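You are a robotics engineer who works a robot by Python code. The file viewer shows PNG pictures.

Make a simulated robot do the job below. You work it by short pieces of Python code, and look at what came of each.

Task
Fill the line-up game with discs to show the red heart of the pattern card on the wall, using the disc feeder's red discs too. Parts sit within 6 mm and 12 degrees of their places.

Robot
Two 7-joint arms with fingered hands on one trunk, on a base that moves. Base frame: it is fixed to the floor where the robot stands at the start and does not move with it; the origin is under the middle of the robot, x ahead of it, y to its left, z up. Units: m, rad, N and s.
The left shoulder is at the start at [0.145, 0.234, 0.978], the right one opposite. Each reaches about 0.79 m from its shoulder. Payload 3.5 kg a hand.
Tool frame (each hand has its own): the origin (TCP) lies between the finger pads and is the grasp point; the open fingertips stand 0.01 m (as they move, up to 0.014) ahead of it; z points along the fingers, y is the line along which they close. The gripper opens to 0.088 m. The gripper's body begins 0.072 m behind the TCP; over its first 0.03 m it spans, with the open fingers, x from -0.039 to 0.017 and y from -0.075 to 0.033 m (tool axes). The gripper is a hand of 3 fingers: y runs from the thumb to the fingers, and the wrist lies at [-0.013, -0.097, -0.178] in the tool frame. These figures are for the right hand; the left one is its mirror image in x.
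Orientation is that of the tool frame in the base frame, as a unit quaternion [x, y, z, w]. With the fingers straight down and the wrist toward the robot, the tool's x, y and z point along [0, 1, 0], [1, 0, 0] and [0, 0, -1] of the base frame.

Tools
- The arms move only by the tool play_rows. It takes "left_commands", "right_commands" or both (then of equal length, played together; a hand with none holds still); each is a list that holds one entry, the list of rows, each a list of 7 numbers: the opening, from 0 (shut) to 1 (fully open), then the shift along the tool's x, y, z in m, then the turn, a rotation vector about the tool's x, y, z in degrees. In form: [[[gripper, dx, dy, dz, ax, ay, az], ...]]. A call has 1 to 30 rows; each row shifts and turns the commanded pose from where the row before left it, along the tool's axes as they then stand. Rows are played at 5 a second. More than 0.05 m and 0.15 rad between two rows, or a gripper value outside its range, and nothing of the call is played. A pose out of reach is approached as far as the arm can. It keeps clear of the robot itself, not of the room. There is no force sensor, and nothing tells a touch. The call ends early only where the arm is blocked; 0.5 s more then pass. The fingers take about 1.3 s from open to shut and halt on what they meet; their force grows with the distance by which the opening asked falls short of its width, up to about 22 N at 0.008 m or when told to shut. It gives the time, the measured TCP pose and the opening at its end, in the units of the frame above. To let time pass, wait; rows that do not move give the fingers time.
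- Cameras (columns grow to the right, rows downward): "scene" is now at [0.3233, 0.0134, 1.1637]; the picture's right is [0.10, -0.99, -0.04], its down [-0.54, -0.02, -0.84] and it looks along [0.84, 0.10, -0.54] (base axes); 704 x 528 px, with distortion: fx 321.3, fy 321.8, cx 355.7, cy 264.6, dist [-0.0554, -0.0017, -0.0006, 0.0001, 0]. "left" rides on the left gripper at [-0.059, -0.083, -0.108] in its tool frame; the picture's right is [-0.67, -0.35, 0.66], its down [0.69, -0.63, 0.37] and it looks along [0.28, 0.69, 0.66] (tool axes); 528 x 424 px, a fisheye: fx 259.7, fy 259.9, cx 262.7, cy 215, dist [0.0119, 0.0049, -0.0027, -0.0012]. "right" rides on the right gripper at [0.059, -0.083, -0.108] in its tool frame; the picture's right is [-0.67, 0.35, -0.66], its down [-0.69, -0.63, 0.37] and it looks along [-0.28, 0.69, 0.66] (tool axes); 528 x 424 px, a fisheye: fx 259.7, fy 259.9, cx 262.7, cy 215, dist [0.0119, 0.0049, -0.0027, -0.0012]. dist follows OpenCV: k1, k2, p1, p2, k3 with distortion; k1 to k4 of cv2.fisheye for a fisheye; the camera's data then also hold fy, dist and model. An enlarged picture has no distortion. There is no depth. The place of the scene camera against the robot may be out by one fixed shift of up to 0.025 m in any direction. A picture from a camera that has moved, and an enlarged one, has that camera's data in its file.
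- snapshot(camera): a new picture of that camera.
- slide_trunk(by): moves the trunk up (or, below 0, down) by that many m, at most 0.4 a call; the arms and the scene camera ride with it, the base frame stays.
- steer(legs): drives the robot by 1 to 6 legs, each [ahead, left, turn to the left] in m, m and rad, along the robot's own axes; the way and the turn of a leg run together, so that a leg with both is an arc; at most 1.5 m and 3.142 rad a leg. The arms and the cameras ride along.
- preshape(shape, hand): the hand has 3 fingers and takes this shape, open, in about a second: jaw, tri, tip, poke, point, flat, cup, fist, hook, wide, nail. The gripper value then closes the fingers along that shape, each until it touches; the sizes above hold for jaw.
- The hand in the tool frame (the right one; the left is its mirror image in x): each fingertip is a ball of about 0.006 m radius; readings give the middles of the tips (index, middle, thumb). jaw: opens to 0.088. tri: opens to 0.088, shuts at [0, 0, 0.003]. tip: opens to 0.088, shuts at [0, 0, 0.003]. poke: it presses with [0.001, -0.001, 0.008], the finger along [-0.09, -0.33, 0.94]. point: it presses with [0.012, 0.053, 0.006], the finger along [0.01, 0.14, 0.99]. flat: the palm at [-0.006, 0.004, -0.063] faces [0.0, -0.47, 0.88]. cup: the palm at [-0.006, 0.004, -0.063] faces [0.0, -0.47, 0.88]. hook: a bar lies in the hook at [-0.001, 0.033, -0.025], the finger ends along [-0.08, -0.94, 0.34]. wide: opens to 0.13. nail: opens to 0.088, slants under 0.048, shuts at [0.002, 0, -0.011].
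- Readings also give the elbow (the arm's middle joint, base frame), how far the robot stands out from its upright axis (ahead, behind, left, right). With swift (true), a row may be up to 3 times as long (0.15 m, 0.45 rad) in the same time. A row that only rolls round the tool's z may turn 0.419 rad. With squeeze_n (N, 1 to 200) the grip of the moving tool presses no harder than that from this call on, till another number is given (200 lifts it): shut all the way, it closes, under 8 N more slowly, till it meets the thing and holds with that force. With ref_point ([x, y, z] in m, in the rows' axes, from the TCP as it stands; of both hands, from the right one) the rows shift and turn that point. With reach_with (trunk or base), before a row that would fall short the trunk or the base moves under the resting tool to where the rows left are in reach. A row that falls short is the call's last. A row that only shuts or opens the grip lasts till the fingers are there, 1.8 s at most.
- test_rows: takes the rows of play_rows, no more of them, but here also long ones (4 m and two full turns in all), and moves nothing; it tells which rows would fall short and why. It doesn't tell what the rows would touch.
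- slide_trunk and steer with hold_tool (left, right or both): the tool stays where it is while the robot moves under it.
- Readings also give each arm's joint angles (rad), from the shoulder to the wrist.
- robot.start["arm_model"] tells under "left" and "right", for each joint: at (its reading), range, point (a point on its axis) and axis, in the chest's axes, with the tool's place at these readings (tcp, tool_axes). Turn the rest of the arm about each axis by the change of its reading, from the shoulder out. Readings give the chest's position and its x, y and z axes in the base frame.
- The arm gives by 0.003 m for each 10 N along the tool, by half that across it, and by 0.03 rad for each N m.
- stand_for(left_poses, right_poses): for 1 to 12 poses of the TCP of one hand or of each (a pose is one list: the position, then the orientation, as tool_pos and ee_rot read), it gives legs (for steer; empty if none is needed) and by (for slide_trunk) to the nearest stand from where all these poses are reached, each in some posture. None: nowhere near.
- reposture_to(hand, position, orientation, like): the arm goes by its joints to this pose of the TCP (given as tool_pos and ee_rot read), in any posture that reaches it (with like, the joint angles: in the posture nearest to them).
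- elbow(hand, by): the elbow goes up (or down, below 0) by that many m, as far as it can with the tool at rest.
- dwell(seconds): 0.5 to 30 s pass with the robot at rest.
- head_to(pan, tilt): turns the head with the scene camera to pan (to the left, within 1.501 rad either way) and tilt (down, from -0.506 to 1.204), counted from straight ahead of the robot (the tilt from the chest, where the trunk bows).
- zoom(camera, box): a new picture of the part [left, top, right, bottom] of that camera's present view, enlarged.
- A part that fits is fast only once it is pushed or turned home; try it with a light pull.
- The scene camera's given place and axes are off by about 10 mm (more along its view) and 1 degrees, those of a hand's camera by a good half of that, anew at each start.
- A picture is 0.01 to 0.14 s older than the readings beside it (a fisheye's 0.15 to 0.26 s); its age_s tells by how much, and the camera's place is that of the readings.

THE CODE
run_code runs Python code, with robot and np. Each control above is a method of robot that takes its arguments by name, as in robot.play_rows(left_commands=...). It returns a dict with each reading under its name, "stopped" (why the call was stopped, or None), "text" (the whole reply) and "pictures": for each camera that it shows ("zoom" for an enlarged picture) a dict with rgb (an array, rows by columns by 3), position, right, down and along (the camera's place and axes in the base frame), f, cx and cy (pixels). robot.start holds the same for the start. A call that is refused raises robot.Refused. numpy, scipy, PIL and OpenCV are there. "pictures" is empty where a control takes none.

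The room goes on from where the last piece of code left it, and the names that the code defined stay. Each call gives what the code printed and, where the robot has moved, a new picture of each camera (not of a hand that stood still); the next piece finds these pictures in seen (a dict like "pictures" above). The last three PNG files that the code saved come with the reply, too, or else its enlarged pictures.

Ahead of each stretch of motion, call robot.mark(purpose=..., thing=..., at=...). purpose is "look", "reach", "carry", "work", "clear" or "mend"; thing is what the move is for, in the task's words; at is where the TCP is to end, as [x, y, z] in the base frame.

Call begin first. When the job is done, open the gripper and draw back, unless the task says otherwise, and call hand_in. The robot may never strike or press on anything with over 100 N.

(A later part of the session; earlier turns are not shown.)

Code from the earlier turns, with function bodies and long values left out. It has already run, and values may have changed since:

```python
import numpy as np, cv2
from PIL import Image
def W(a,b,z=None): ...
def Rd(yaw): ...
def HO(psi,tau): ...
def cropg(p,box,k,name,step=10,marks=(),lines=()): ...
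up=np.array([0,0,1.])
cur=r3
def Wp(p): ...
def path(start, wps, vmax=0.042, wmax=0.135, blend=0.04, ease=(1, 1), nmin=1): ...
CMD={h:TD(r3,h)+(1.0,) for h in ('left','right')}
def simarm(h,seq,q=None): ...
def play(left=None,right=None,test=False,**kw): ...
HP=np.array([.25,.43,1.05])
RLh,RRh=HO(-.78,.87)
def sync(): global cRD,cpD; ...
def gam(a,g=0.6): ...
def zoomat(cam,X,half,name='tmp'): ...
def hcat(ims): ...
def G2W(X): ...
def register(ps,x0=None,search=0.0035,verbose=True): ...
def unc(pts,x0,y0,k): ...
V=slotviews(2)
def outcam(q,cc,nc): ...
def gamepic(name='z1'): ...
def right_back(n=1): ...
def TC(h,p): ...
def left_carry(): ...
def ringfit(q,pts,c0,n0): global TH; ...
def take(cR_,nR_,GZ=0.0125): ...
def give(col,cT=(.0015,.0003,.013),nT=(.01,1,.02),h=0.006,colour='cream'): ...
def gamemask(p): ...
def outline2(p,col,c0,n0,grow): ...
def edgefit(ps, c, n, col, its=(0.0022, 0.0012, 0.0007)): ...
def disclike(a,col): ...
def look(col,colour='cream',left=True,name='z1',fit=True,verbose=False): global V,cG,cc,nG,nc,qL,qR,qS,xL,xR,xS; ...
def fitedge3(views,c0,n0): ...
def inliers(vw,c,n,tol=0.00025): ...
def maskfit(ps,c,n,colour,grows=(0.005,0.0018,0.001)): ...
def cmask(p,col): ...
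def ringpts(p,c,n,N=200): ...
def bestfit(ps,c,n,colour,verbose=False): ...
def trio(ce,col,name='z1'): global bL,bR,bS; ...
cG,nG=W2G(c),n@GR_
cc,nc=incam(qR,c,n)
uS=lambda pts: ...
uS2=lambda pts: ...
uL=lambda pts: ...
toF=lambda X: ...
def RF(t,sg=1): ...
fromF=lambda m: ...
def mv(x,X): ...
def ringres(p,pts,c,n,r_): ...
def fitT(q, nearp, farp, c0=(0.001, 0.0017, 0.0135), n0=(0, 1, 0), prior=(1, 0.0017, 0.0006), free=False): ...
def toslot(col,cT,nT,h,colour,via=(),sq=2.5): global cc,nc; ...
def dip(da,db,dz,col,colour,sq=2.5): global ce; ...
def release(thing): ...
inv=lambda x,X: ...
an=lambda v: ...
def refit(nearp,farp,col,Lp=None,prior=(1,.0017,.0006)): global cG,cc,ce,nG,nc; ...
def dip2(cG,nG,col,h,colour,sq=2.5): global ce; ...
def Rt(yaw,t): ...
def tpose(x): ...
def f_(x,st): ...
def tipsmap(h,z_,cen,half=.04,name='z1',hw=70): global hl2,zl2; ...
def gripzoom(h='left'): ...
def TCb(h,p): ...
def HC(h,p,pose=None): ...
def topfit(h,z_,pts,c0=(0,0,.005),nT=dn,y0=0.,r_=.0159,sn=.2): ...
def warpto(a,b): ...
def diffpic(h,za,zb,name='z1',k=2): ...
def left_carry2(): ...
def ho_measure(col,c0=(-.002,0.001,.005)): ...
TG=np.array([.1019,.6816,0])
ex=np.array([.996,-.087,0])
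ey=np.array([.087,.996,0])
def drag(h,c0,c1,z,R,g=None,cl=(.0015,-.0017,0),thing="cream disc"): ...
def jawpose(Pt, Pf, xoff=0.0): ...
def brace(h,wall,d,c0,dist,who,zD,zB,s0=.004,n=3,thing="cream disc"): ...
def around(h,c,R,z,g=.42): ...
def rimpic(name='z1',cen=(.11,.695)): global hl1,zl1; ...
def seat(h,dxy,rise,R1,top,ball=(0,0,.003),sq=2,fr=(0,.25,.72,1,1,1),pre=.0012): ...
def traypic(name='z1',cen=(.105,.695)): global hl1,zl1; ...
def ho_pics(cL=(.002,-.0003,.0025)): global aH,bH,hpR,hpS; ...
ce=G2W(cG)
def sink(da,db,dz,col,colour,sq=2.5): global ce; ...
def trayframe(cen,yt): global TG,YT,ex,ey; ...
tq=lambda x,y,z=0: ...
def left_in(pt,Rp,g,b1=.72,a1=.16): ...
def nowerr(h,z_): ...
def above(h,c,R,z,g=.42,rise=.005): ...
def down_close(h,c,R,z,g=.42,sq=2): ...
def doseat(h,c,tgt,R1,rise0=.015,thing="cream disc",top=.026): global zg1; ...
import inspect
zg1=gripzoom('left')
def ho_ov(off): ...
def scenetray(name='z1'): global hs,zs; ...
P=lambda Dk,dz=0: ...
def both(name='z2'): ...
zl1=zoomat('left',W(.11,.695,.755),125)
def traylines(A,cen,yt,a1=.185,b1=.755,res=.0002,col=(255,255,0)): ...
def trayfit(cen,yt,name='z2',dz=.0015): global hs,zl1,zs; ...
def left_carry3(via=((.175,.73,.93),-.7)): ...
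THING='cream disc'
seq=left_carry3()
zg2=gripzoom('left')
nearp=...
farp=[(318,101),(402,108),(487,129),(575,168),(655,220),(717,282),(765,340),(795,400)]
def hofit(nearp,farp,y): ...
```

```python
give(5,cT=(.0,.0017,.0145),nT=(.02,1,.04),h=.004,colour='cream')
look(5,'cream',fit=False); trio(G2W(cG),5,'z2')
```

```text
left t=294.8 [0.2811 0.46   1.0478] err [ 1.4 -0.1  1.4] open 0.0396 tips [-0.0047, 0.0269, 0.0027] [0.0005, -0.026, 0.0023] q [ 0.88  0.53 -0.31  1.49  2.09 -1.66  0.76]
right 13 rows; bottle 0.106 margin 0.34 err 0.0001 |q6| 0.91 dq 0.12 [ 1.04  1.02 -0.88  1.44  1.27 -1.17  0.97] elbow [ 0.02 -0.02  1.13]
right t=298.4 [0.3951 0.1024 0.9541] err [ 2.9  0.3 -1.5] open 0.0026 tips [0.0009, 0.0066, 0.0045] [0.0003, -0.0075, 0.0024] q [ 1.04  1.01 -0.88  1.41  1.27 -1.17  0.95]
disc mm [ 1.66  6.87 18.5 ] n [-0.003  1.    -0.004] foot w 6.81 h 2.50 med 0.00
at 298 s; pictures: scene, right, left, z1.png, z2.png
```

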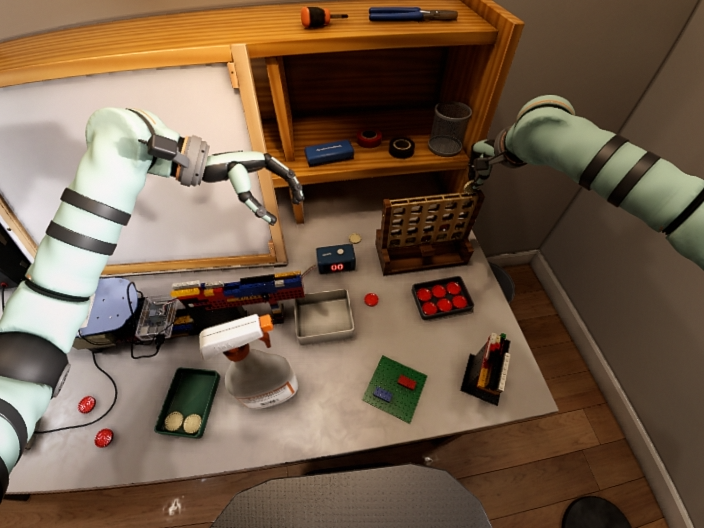

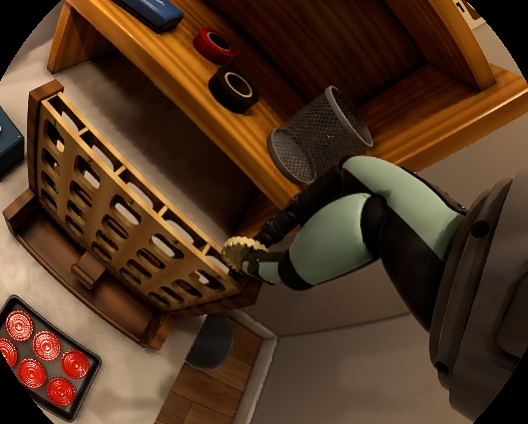

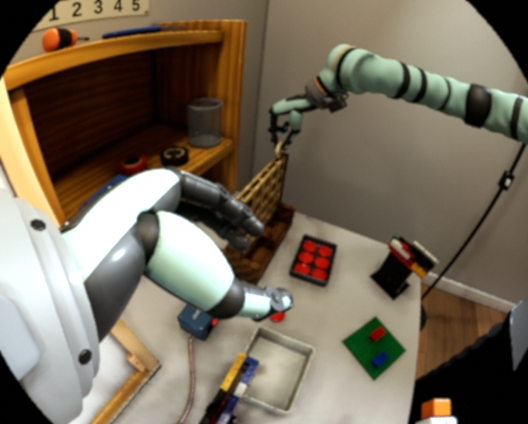

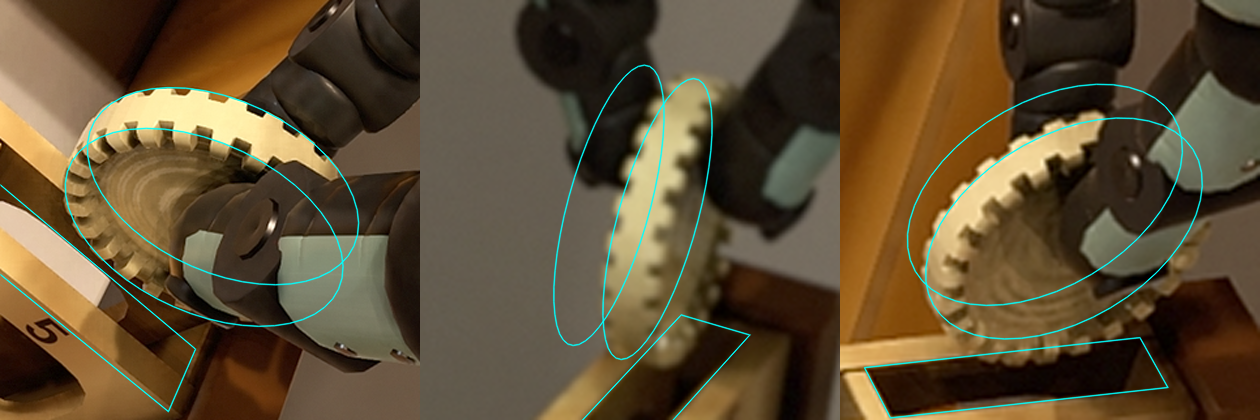

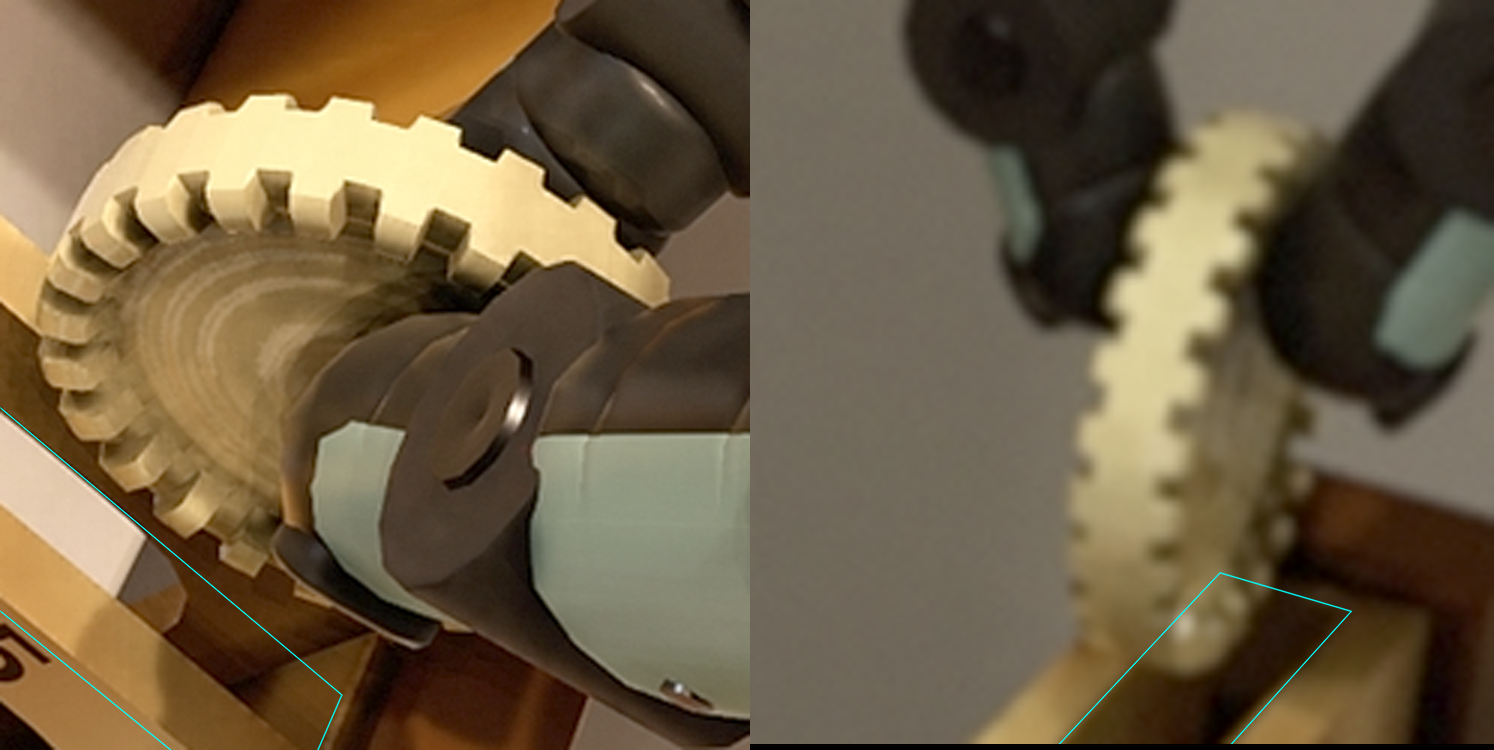

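```python
src=inspect.getsource(register).replace("def register(","def register1(").replace("    return x\n","    return x,float((np.abs(so.fun[:-6])<2.5).sum())\n")
exec(src)
def register(ps,x0=None,search=.0035,verbose=True):
    x0=np.zeros(6) if x0 is None else np.array(x0,float); best=None
    for s_ in (x0,x0*[1,0,1,1,1,1]+[0,-.003,0,0,0,0],np.zeros(6),x0*[1,0,1,1,1,1]+[0,.003,0,0,0,0]):
        try: x,n=register1(ps,s_,search,False)
        except Exception as e: continue
        if verbose: print(np.round(x*1e3,2),n)
        if best is None or n>best[1]: best=(x,n)
    return best[0]
q=TC('right',V['R']); cT_,nT_=outcam(q,cc,nc)
look(5,'cream',fit=False,verbose=True); trio(G2W(cG),5,'z2')
```

```text
[-0.    2.89  1.59 -0.   -0.12  0.19] 1.0
[ 1.92 -1.24  1.15 -0.01  1.88 -2.69] 10.0
[ 1.97 -1.28  1.23 -0.01  3.06 -2.66] 9.0
[ 0.    2.88  1.58 -0.   -0.12  0.19] 1.0
[ 0.3   0.75 -1.16 -0.01  0.49  0.06] 9.0
[ 0.61  0.   -1.77 -0.    0.52 -0.  ] 3.0
[ 0.13  0.51 -0.94 -0.01  0.51 -0.09] 9.0
[ 0.27  0.69 -1.1  -0.02  0.72 -0.2 ] 9.0
[-2.24  0.71  4.39 -0.01 -6.58 -2.33] 12.0
[-2.12  0.75  4.32 -0.01 -6.66 -2.09] 12.0
[-2.18  0.74  4.35 -0.01 -6.56 -2.31] 12.0
[-2.34  0.66  4.47 -0.01 -6.23 -2.29] 12.0
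disc mm [ 1.67  2.29 18.26] n [-0.     1.    -0.004] foot w 2.24 h 2.26 med 0.00
at 298 s; pictures: z1.png, z2.png
```

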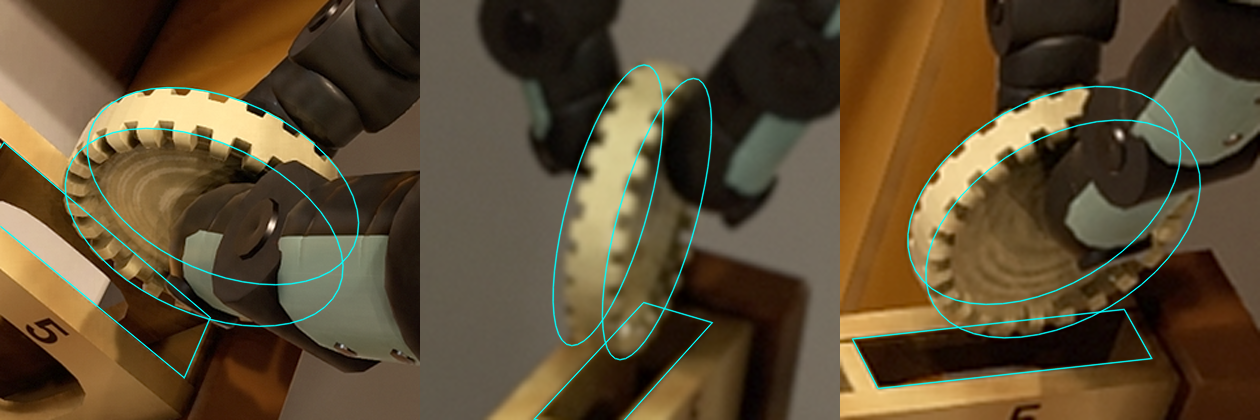

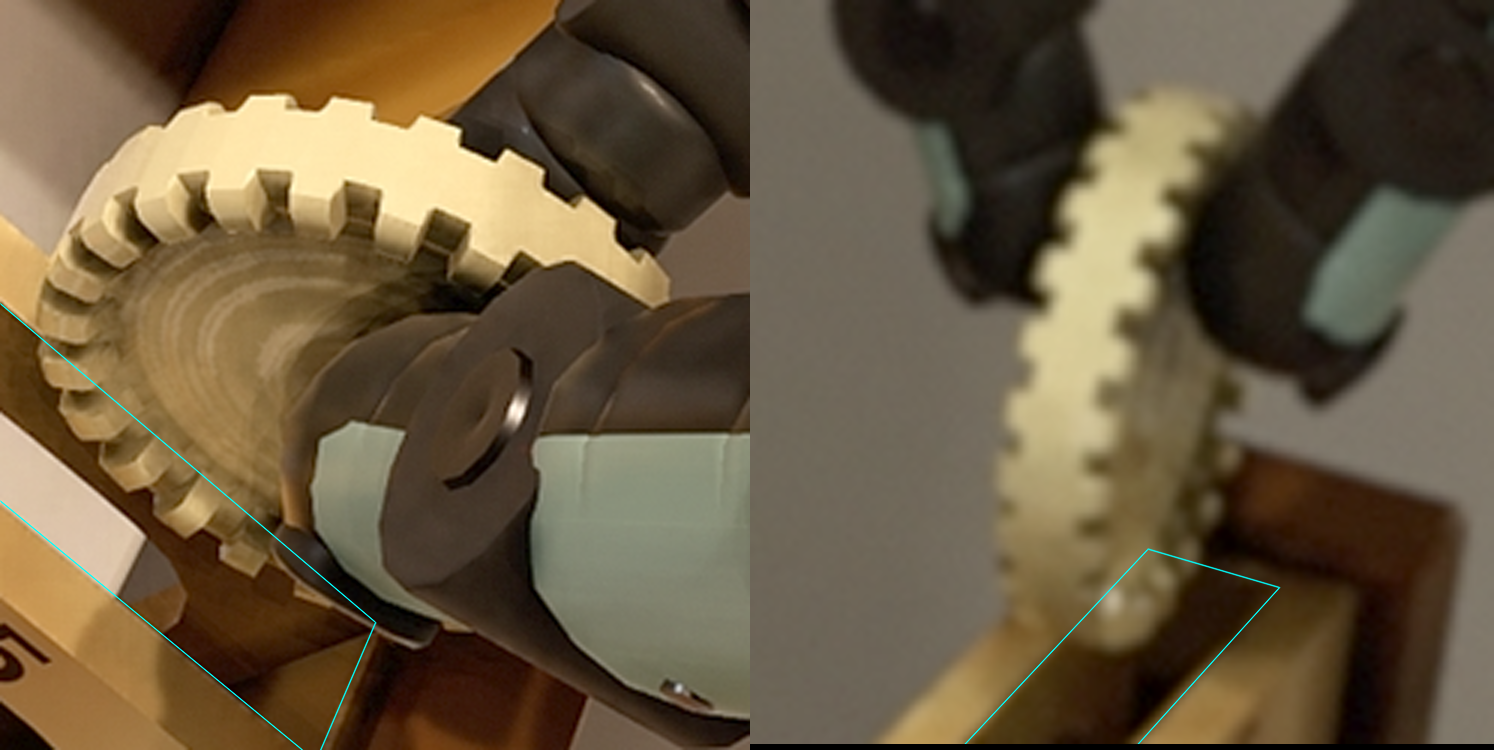

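```python
nearp=[(478,255),(395,222),(310,206),(228,203),(155,215),(97,240),(56,283),(40,340),(47,383),(70,430),(112,478),(165,528),(232,568),(455,631)]
nearp=[(396,226),(312,208),(230,205),(155,215),(97,240),(55,283),(39,325),(46,380),(68,428),(112,478),(168,528),(234,568),(455,631)]
farp=[(103,165),(143,130),(198,104),(268,95),(350,99),(440,120),(522,158),(597,207),(657,262)]
Lp=[(1140,92),(1105,120),(1082,155),(1058,210),(1035,275),(1018,345),(1004,420),(997,485),(997,550),(1003,605),(1060,645),(1125,650),(1185,590),(1222,510)]
refit(nearp,farp,5,Lp=Lp)
```

```text
c [ 0.08  1.92 14.73] n [0.07  0.996 0.049] r 15.85 t 6.52 rms 1.00
R  u 1.60 w 2.53 n [-0.05   0.999 -0.013] foot w 2.32 h 2.05
RL u 1.16 w 1.76 n [-0.045  0.999 -0.013] foot w 1.56 h 2.90
at 298 s; pictures: z1.png
```

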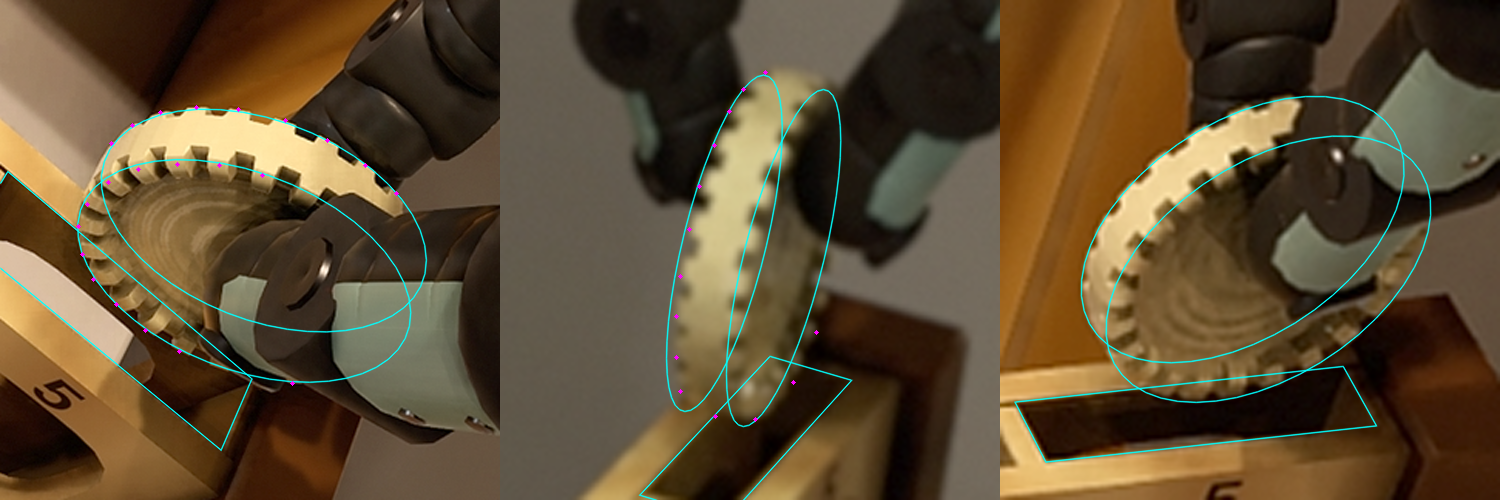

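```python
cG=cG+np.array([-.0002,-.0003,.0004]); dip2(cG,nG,5,-.003,'cream')
```

```text
corr [-2.25  1.51 -5.47] [-0.    -0.013 -0.05 ]
right t=299.2 [0.391  0.1024 0.9504] err [ 1.2 -1.1  0.3] open 0.0026 tips [0.0009, 0.0066, 0.0045] [0.0003, -0.0075, 0.0024] q [ 1.03  1.01 -0.89  1.45  1.21 -1.18  1.05]
disc mm [-0.8   0.09 15.33] n [-0.003  1.     0.001] foot w 0.12 h -0.67 med 0.00
at 299 s; pictures: scene, right, z1.png, z2.png
```

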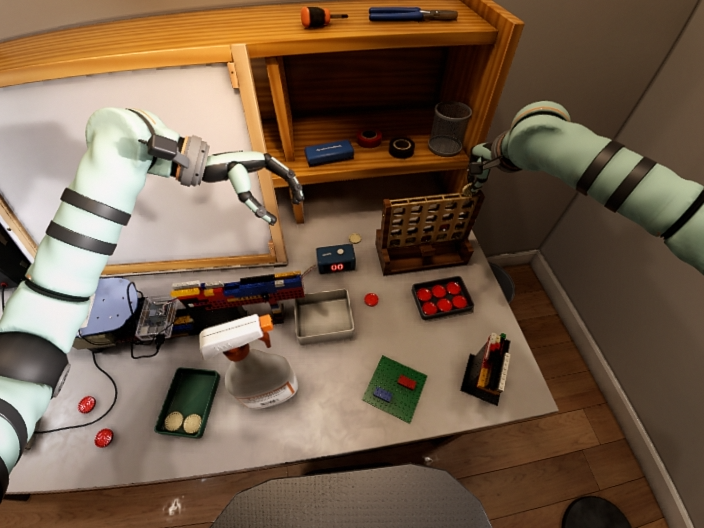

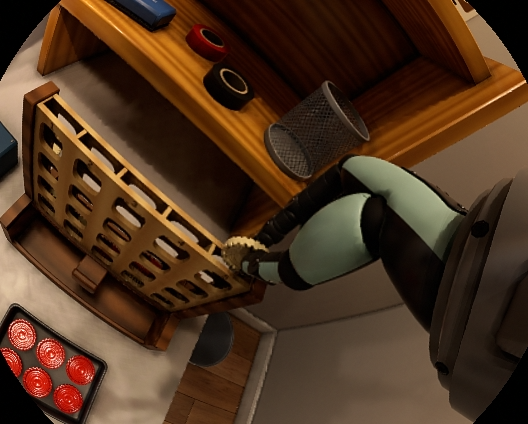

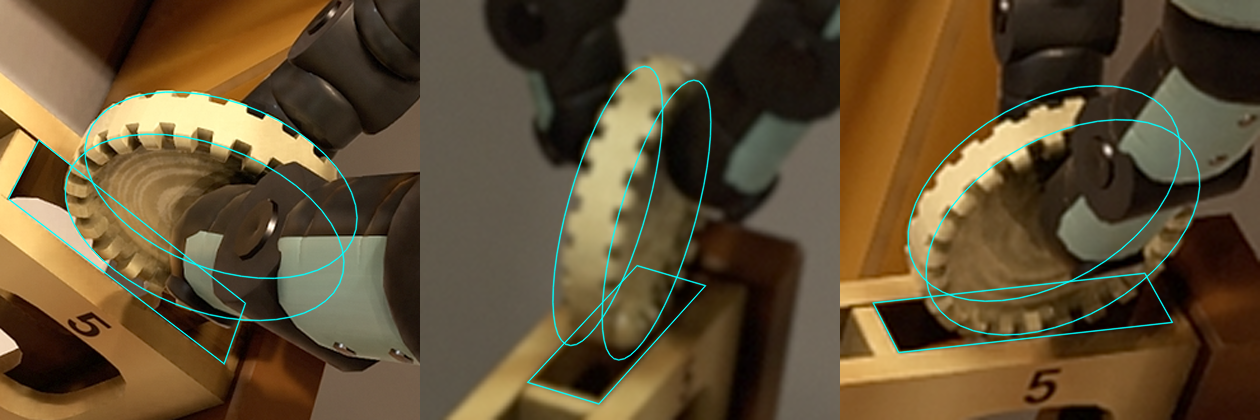

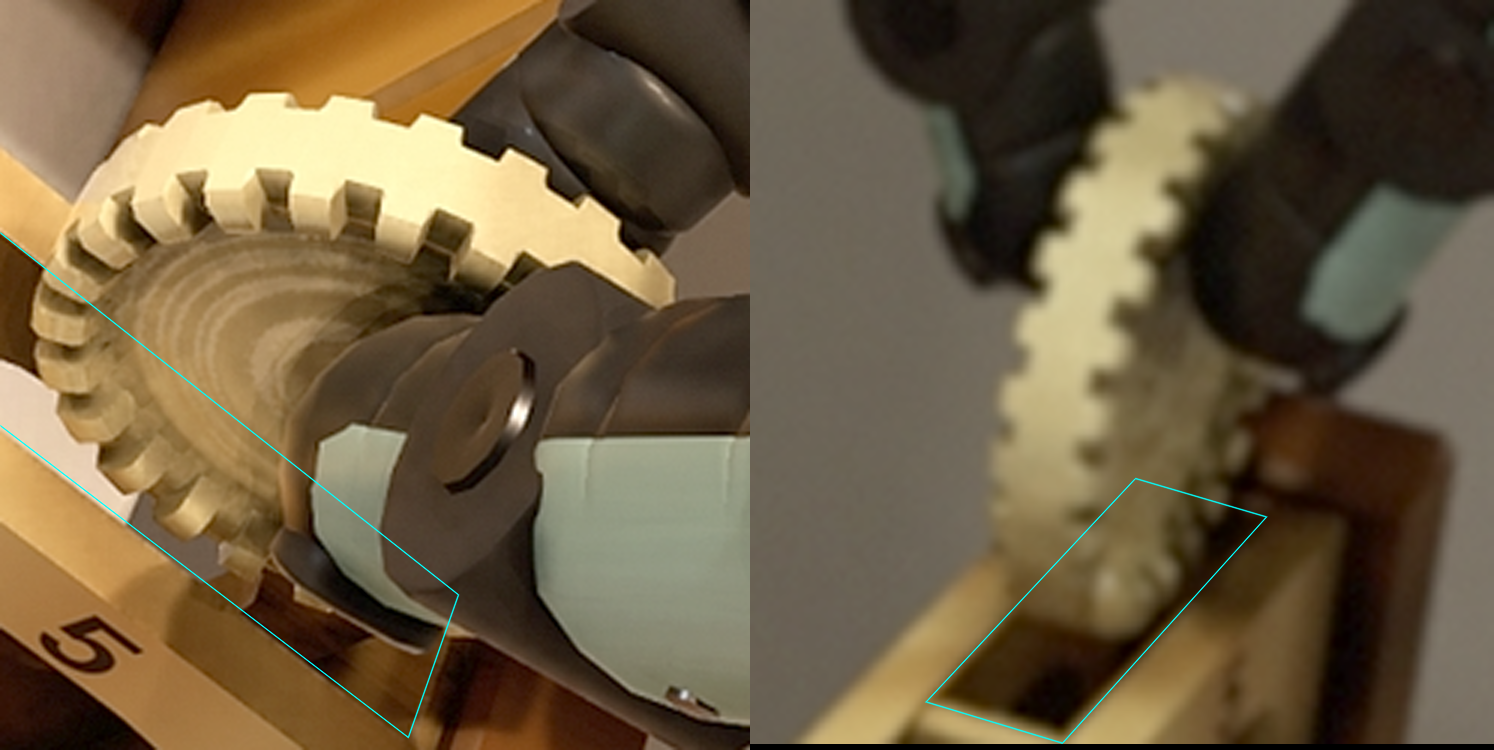

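```python
sink(0,-.001,-.0135,5,'cream'); trio(ce,5,'z2'); scenetray('z3')
```

```text
right t=300.5 [0.3914 0.1028 0.9371] err [1.5 0.3 0.5] open 0.0026 tips [0.0009, 0.0066, 0.0045] [0.0003, -0.0075, 0.0024] q [ 1.01  1.   -0.89  1.44  1.18 -1.15  1.04]
disc mm [ 0.41 -1.1   0.69] n [-0.003  1.     0.   ] foot w -1.09 h -15.31 med 0.00
at 300 s; pictures: scene, right, z1.png, z2.png, z3.png
```

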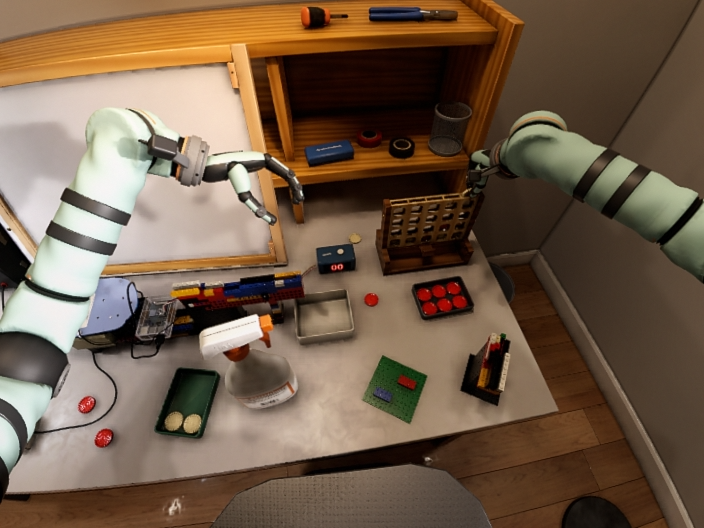

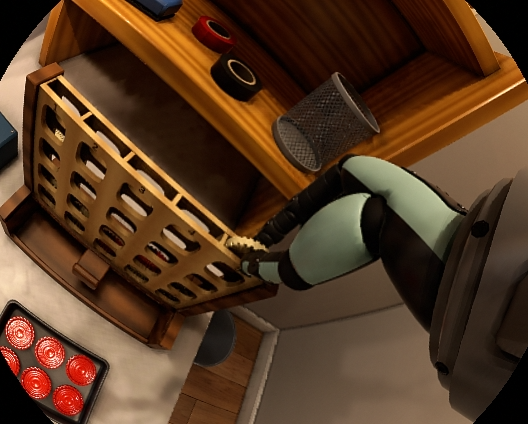

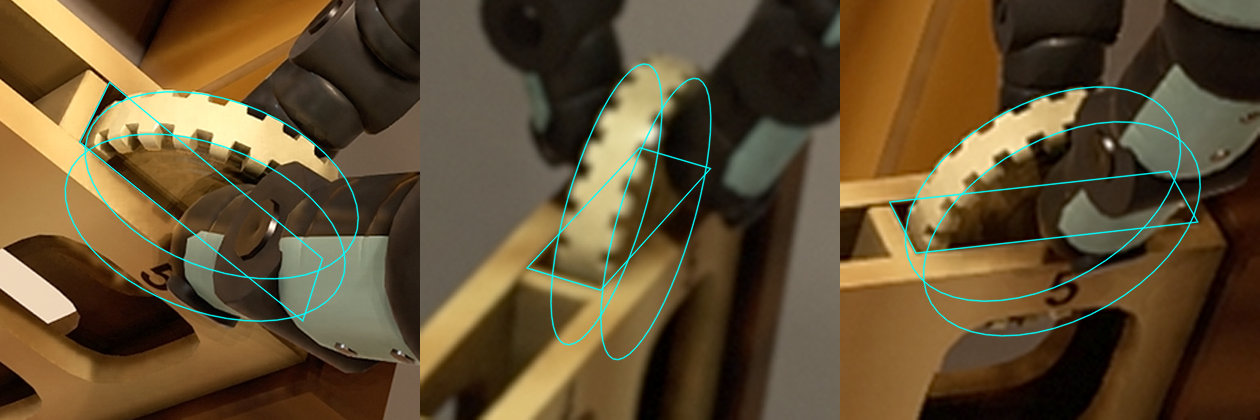

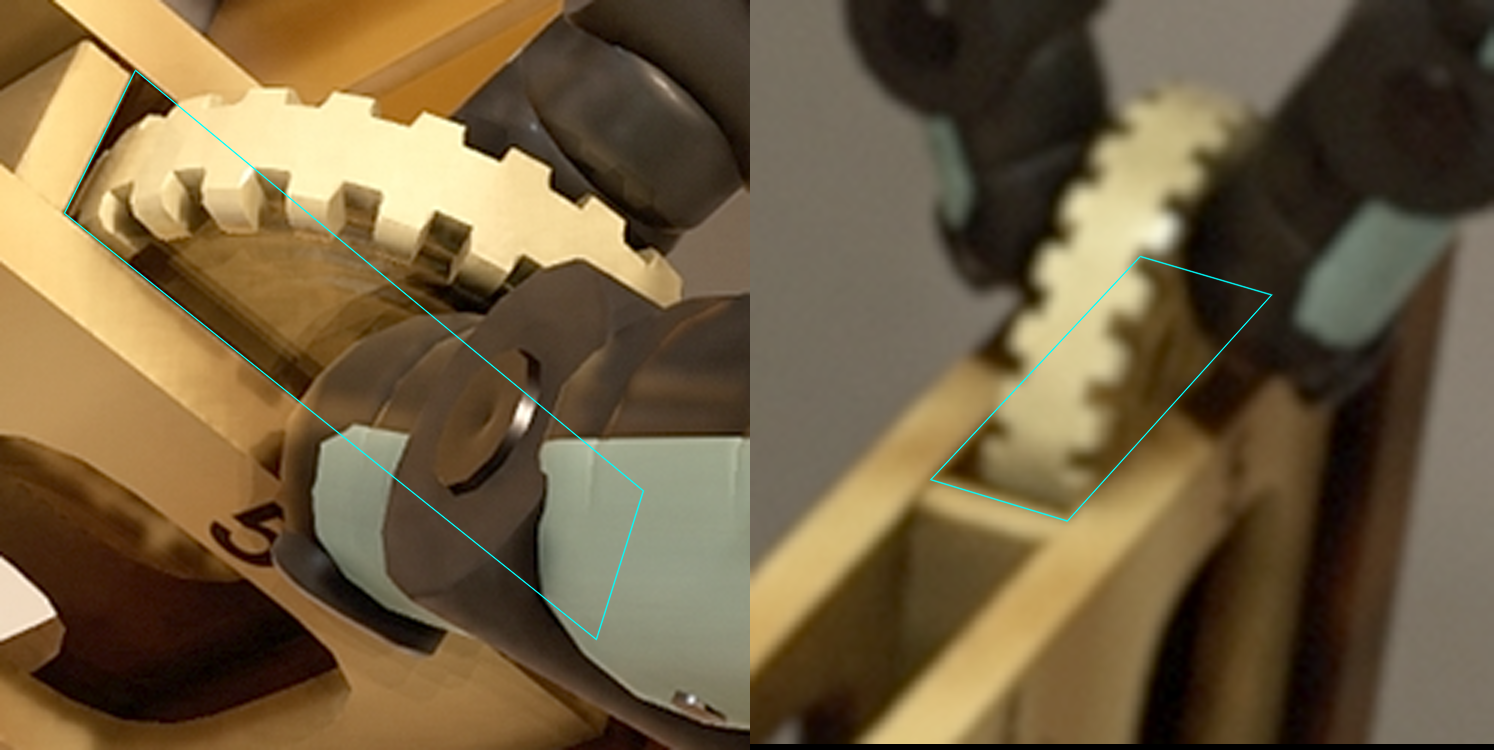

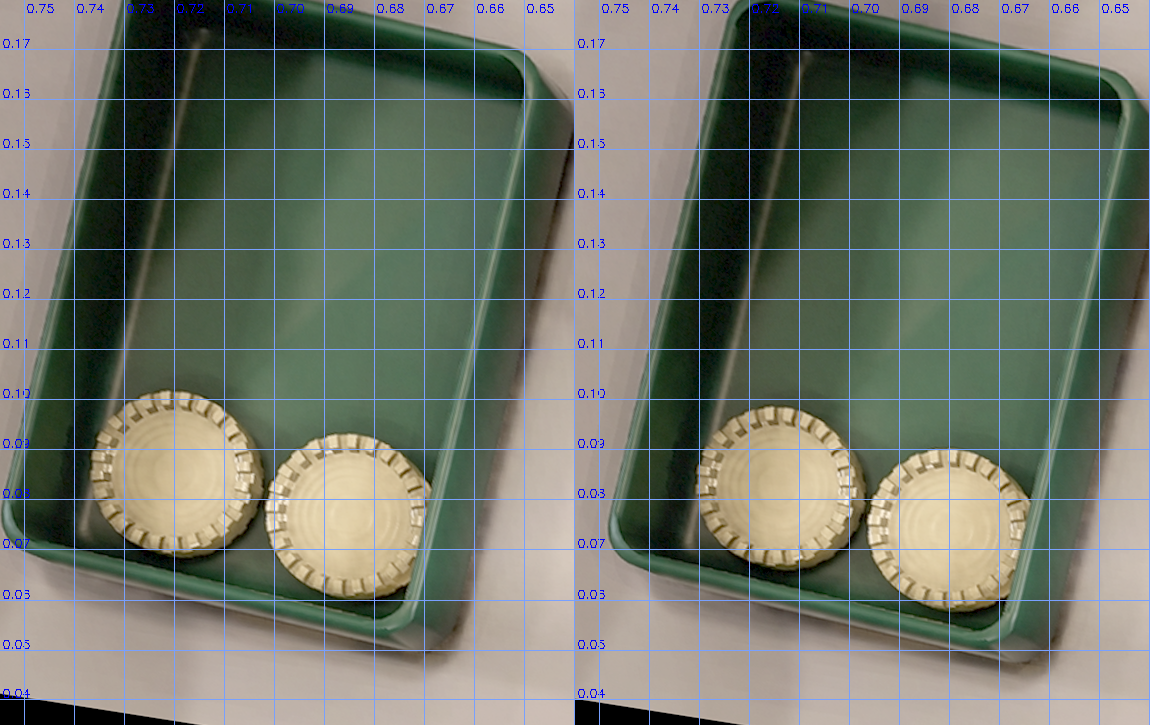

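```python
s1=release("cream disc"); play(right=s1[:2]); gamepic('z2')
trayframe((.116,.6936),-.23)
c0=np.array([.0845,.7185]); q_=np.r_[c0,0]-TG; print(q_@ex,q_@ey)
wall=tq(-56,q_@ey*1e3); d=ex.copy()
pj,Rj,gj=jawpose(np.r_[wall[:2],.7575]+d*.0095+up*.012,np.r_[c0,.7545]+d*.005+up*.012,.001); print(pj,gj,Rj[:,2])
sync(); seqL=left_in(pj,Rj,gj,a1=.17); simarm('left',seqL)
seqR=right_back(len(seqL)); simarm('right',seqR)
```

```text
right t=302.6 [0.3915 0.1019 0.9448] err [ 1.6 -0.7  0.2] open 0.0204 tips [0.0, 0.0175, 0.0038] [0.0007, -0.0177, 0.0029] q [ 1.02  1.   -0.89  1.44  1.2  -1.17  1.05]
-0.03634713177869551 0.01706300124427543
[0.0823 0.718  0.7709] 0.030425140890377067 [-0.1891  0.0443 -0.981 ]
left 15 rows; bottle 0.080 margin 0.18 err 0.0000 |q6| 1.49 dq 0.15 [-0.3   0.58 -0.09  2.22  0.88 -1.49  0.58] elbow [-0.25  0.84  0.95]
right 15 rows; bottle 0.134 margin 0.20 err 0.0001 |q6| 0.93 dq 0.10 [ 0.84  0.84 -0.76  2.31  0.68 -0.93  1.03] elbow [0.02 0.   1.07]
at 303 s; pictures: scene, right, z2.png
```

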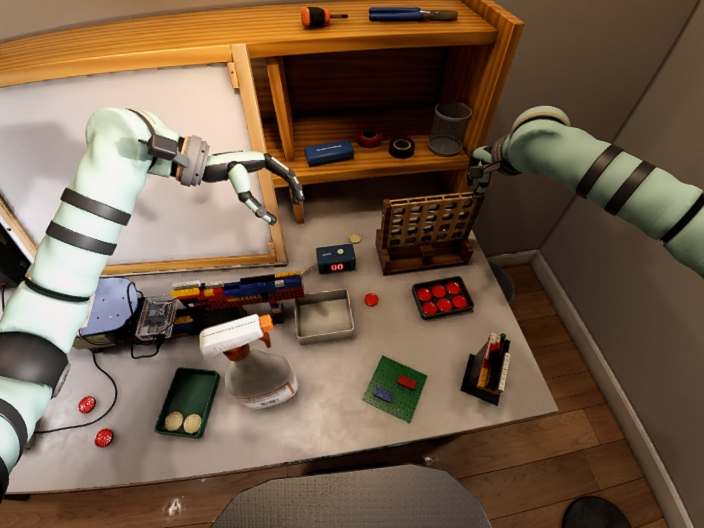

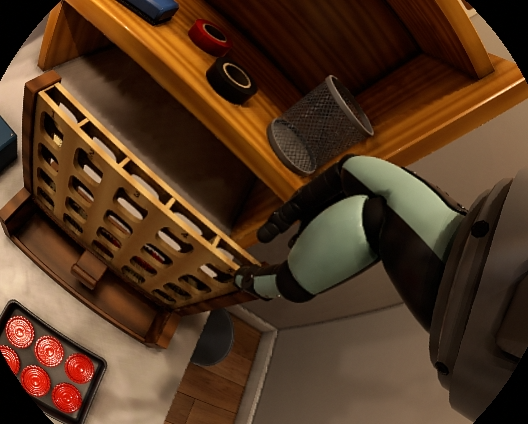

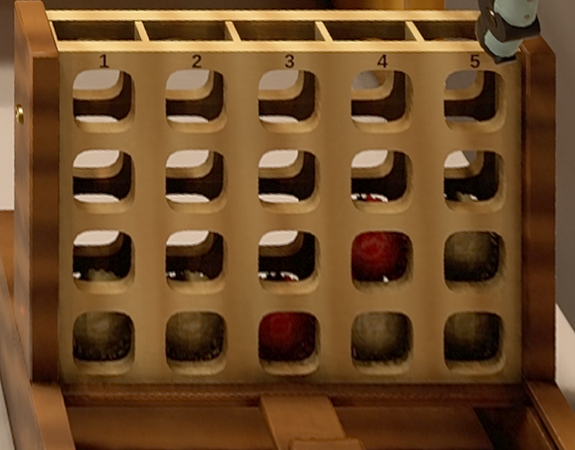

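```python
robot.mark(purpose="reach", thing="cream disc in the green tray", at=Wp(pj))
play(left=seqL,right=seqR)
traypic(); print(nowerr('left',zl1)); both()
```

```text
left t=306.6 [0.0833 0.7167 0.7742] err [ 0.9 -1.3  3.3] open 0.0023 tips [-0.0048, 0.0075, 0.0044] [0.0, -0.0081, 0.002] q [-0.28  0.59 -0.1   2.21  0.89 -1.51  0.61]
right t=306.6 [0.2251 0.4041 1.082 ] err [1.2 0.5 0.5] open 0.0204 tips [0.0, 0.0175, 0.0038] [0.0007, -0.0177, 0.0029] q [ 0.85  0.85 -0.76  2.3   0.69 -0.92  1.02]
(array([2.3, 0. , 4.2]), array([ 0.0006,  0.0019, -0.002 ]))
at 307 s; pictures: scene, right, left, z1.png, z2.png
```

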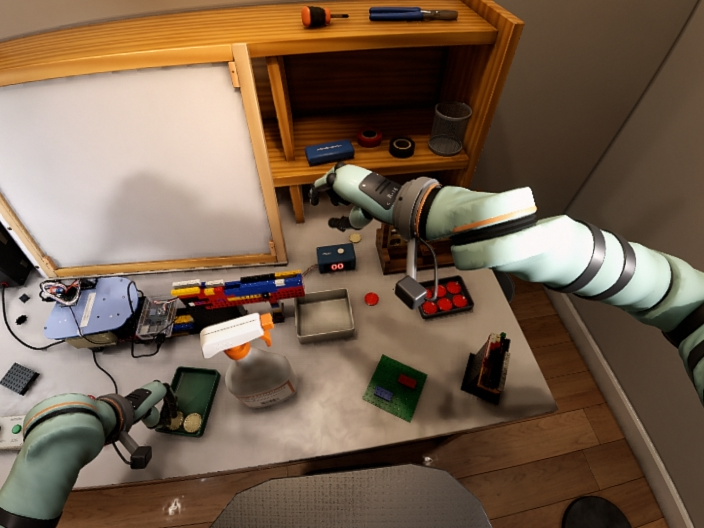

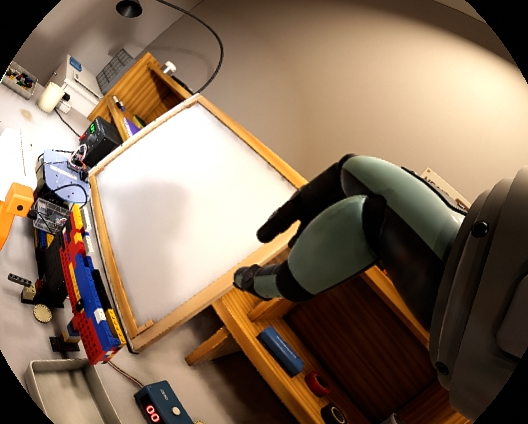

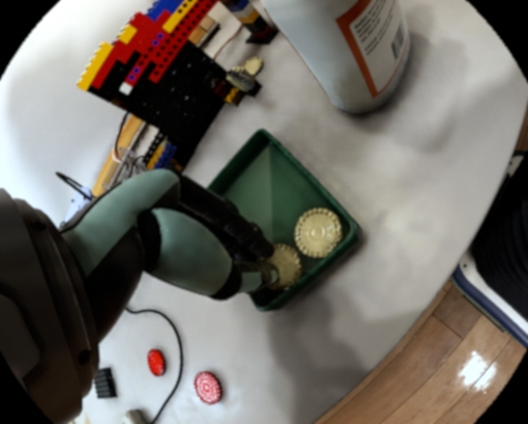

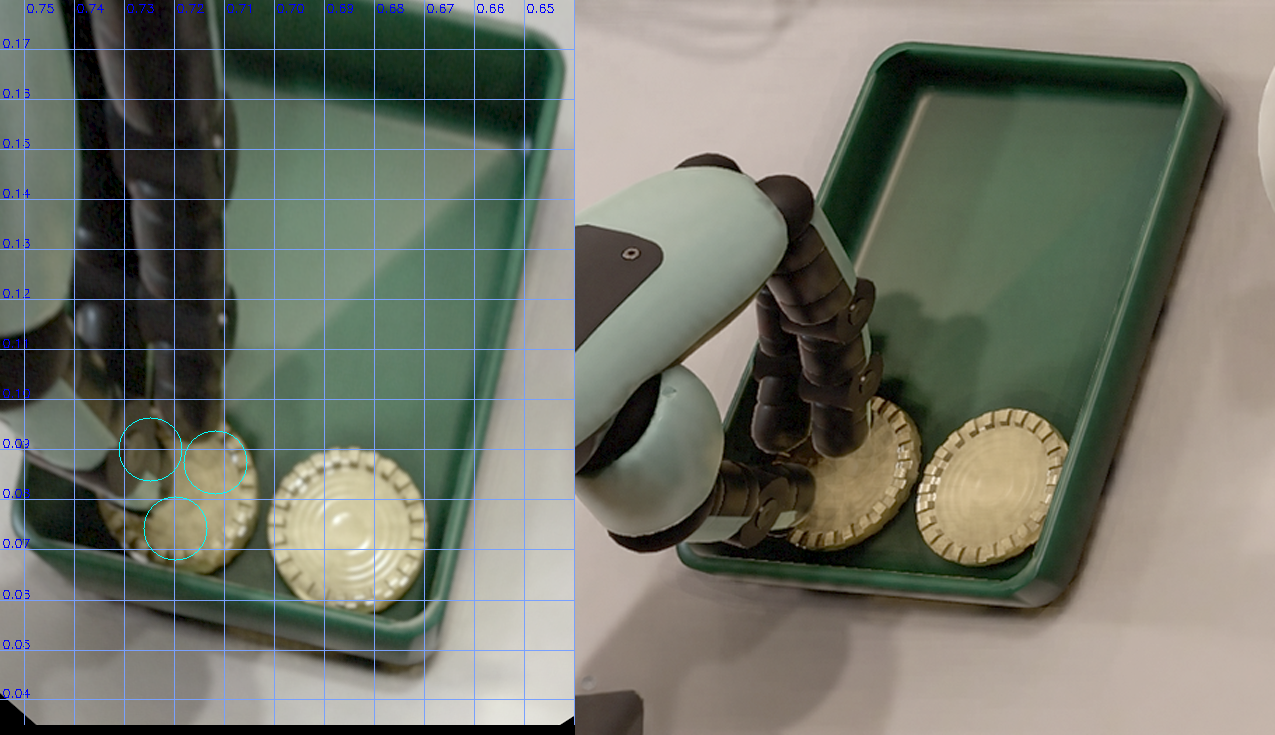

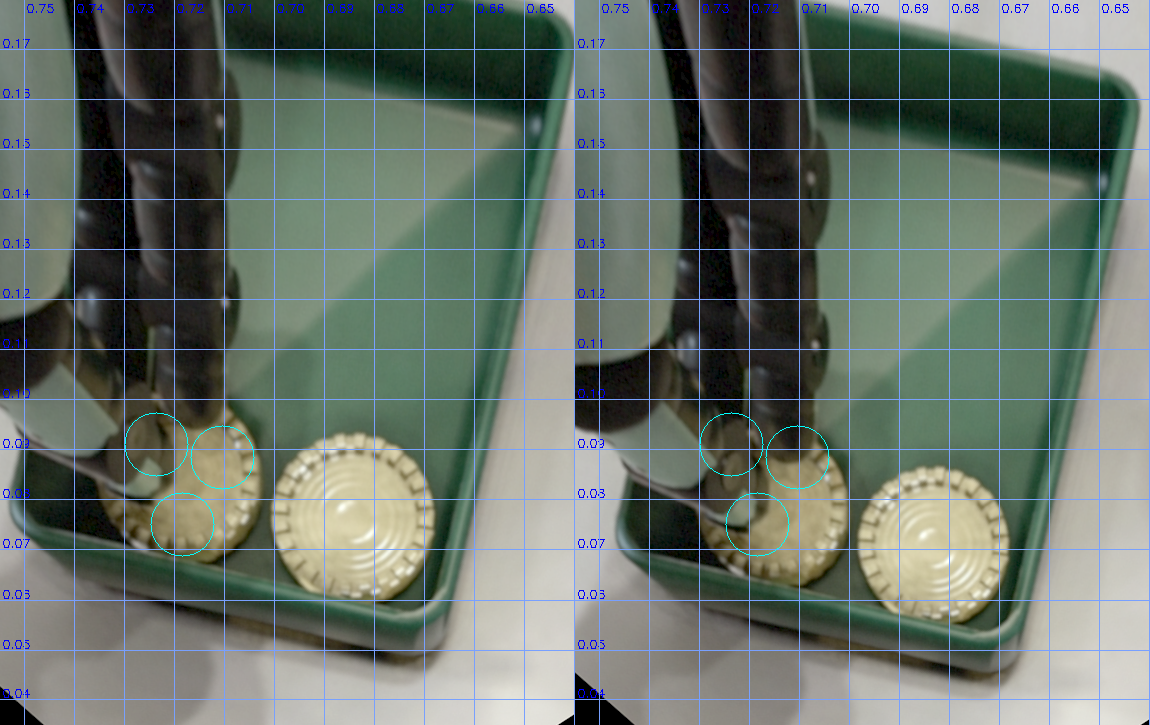

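```python
c0=np.array([.084,.7192]); wall=np.r_[.0640,.7236,0]
sq=brace('left',wall,ex,c0,.025,'fingers',.7520,.7552,s0=.0048,n=5)
for p,R,g in sq: print(np.round(p,4),round(g,3),np.round(R[:,2],2))
play(left=sq[:-5]); print(cur['left_fingertips'],nowerr('left',gripzoom()))
Image.fromarray(hcat([cropg(dict(rgb=gam(gripzoom()['rgb'],.55)),(0,0,528,528),1.5,None),cropg(dict(rgb=gam(zoomat('scene',W(.085,.72,.755),44)['rgb'],.55)),(150,100,550,450),2.2,None)])).save('z1.png')
```

```text
[0.0822 0.7181 0.7691] 0.032 [-0.19  0.04 -0.98]
[0.0818 0.7185 0.7638] 0.032 [-0.2   0.04 -0.98]
[0.0816 0.7186 0.7584] 0.032 [-0.2   0.04 -0.98]
[0.0816 0.7186 0.7565] 0.032 [-0.2   0.04 -0.98]
[0.0839 0.7181 0.7566] 0.089 [-0.15  0.03 -0.99]
[0.0862 0.7175 0.7566] 0.146 [-0.12  0.03 -0.99]
[0.0886 0.717  0.7566] 0.203 [-0.1   0.02 -0.99]
[0.091  0.7164 0.7566] 0.26 [-0.09  0.02 -1.  ]
[0.0934 0.7158 0.7566] 0.317 [-0.08  0.02 -1.  ]
left t=307.9 [0.0813 0.7181 0.7607] err [-0.3 -0.5  4.2] open 0.0032 tips [-0.0054, 0.0039, 0.0029] [0.0, -0.0081, 0.002] q [-0.29  0.58 -0.12  2.17  0.86 -1.46  0.59]
[[-0.0054, 0.0039, 0.0029], [0.0091, 0.0059, 0.0025], [0.0, -0.0081, 0.002]] (array([ 0.8, -0.5,  3.9]), array([-0.0031,  0.002 , -0.0066]))
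at 308 s; pictures: scene, left, z1.png
```

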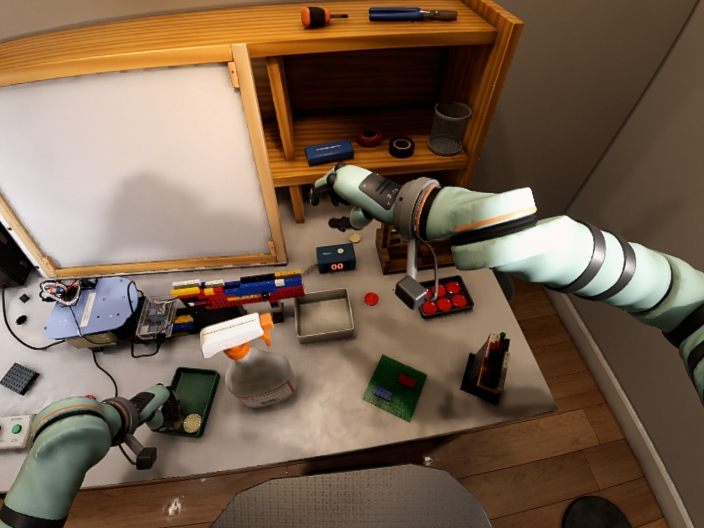

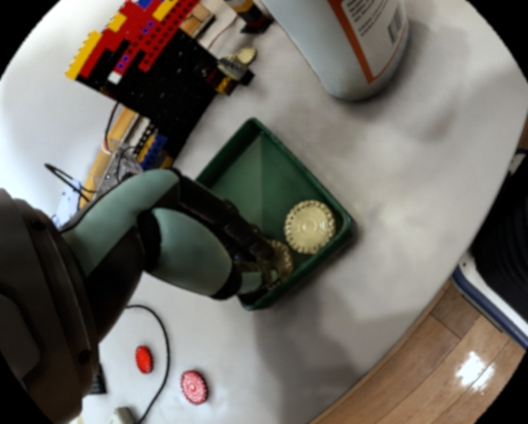

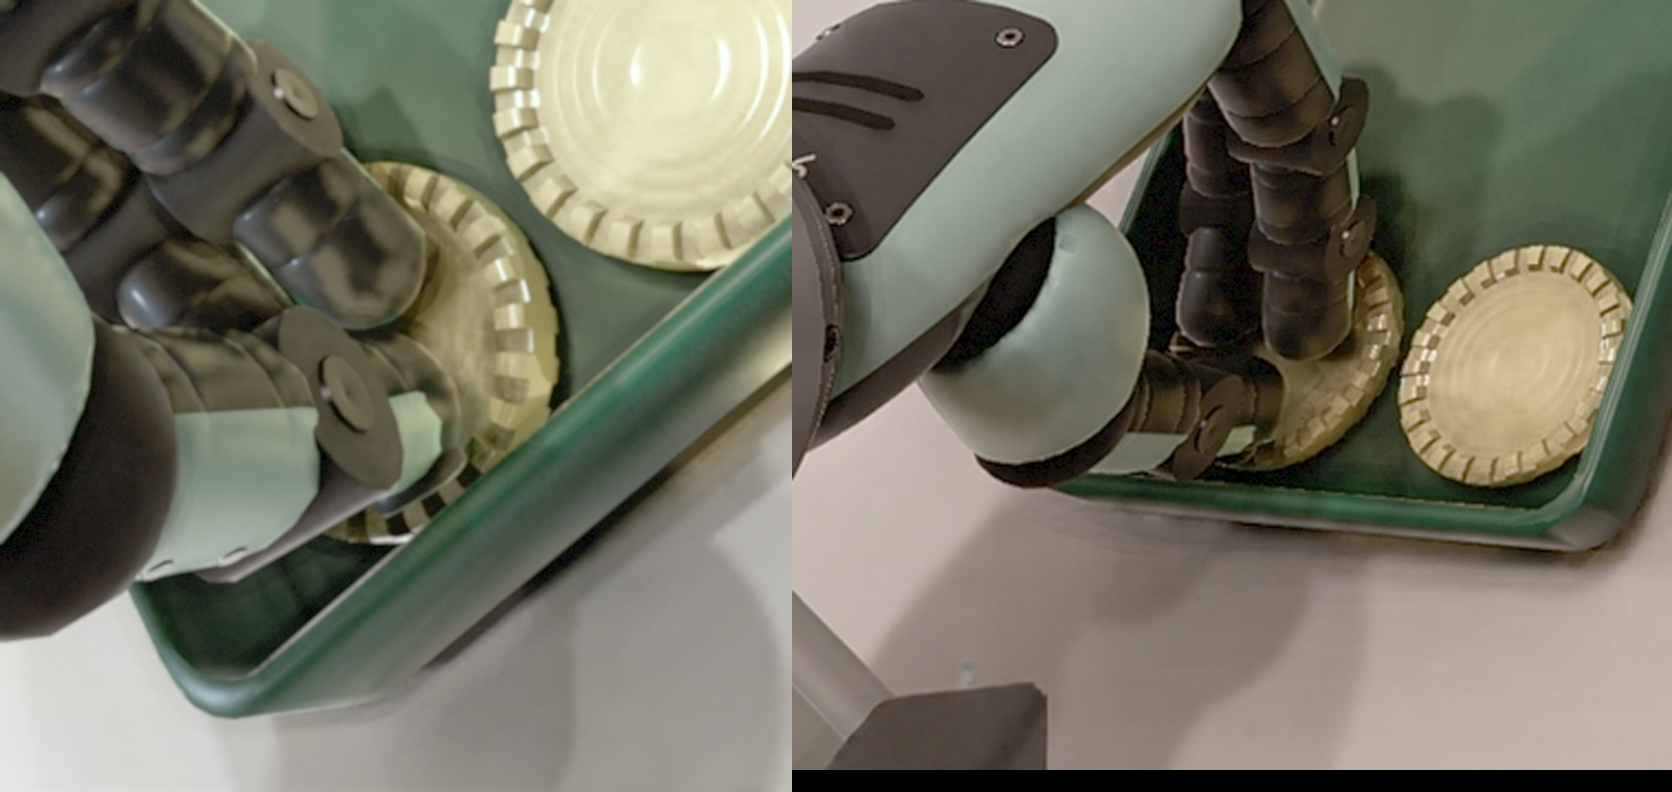

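```python
play(left=sq[-5:]); traypic(); print(nowerr('left',zl1),cur['left_fingertips']); both()
```

```text
left t=309.5 [0.0934 0.7161 0.7618] err [0.1 0.2 5.2] open 0.0344 tips [-0.0049, 0.0257, 0.0032] [0.0003, -0.0211, 0.0026] q [-0.33  0.54 -0.1   2.17  0.76 -1.27  0.48]
(array([1.2, 0.4, 7.4]), array([-0.    , -0.0055,  0.0046])) [[-0.0049, 0.0257, 0.0032], [0.0089, 0.0248, 0.0032], [0.0003, -0.0211, 0.0026]]
at 310 s; pictures: scene, left, z1.png, z2.png
```

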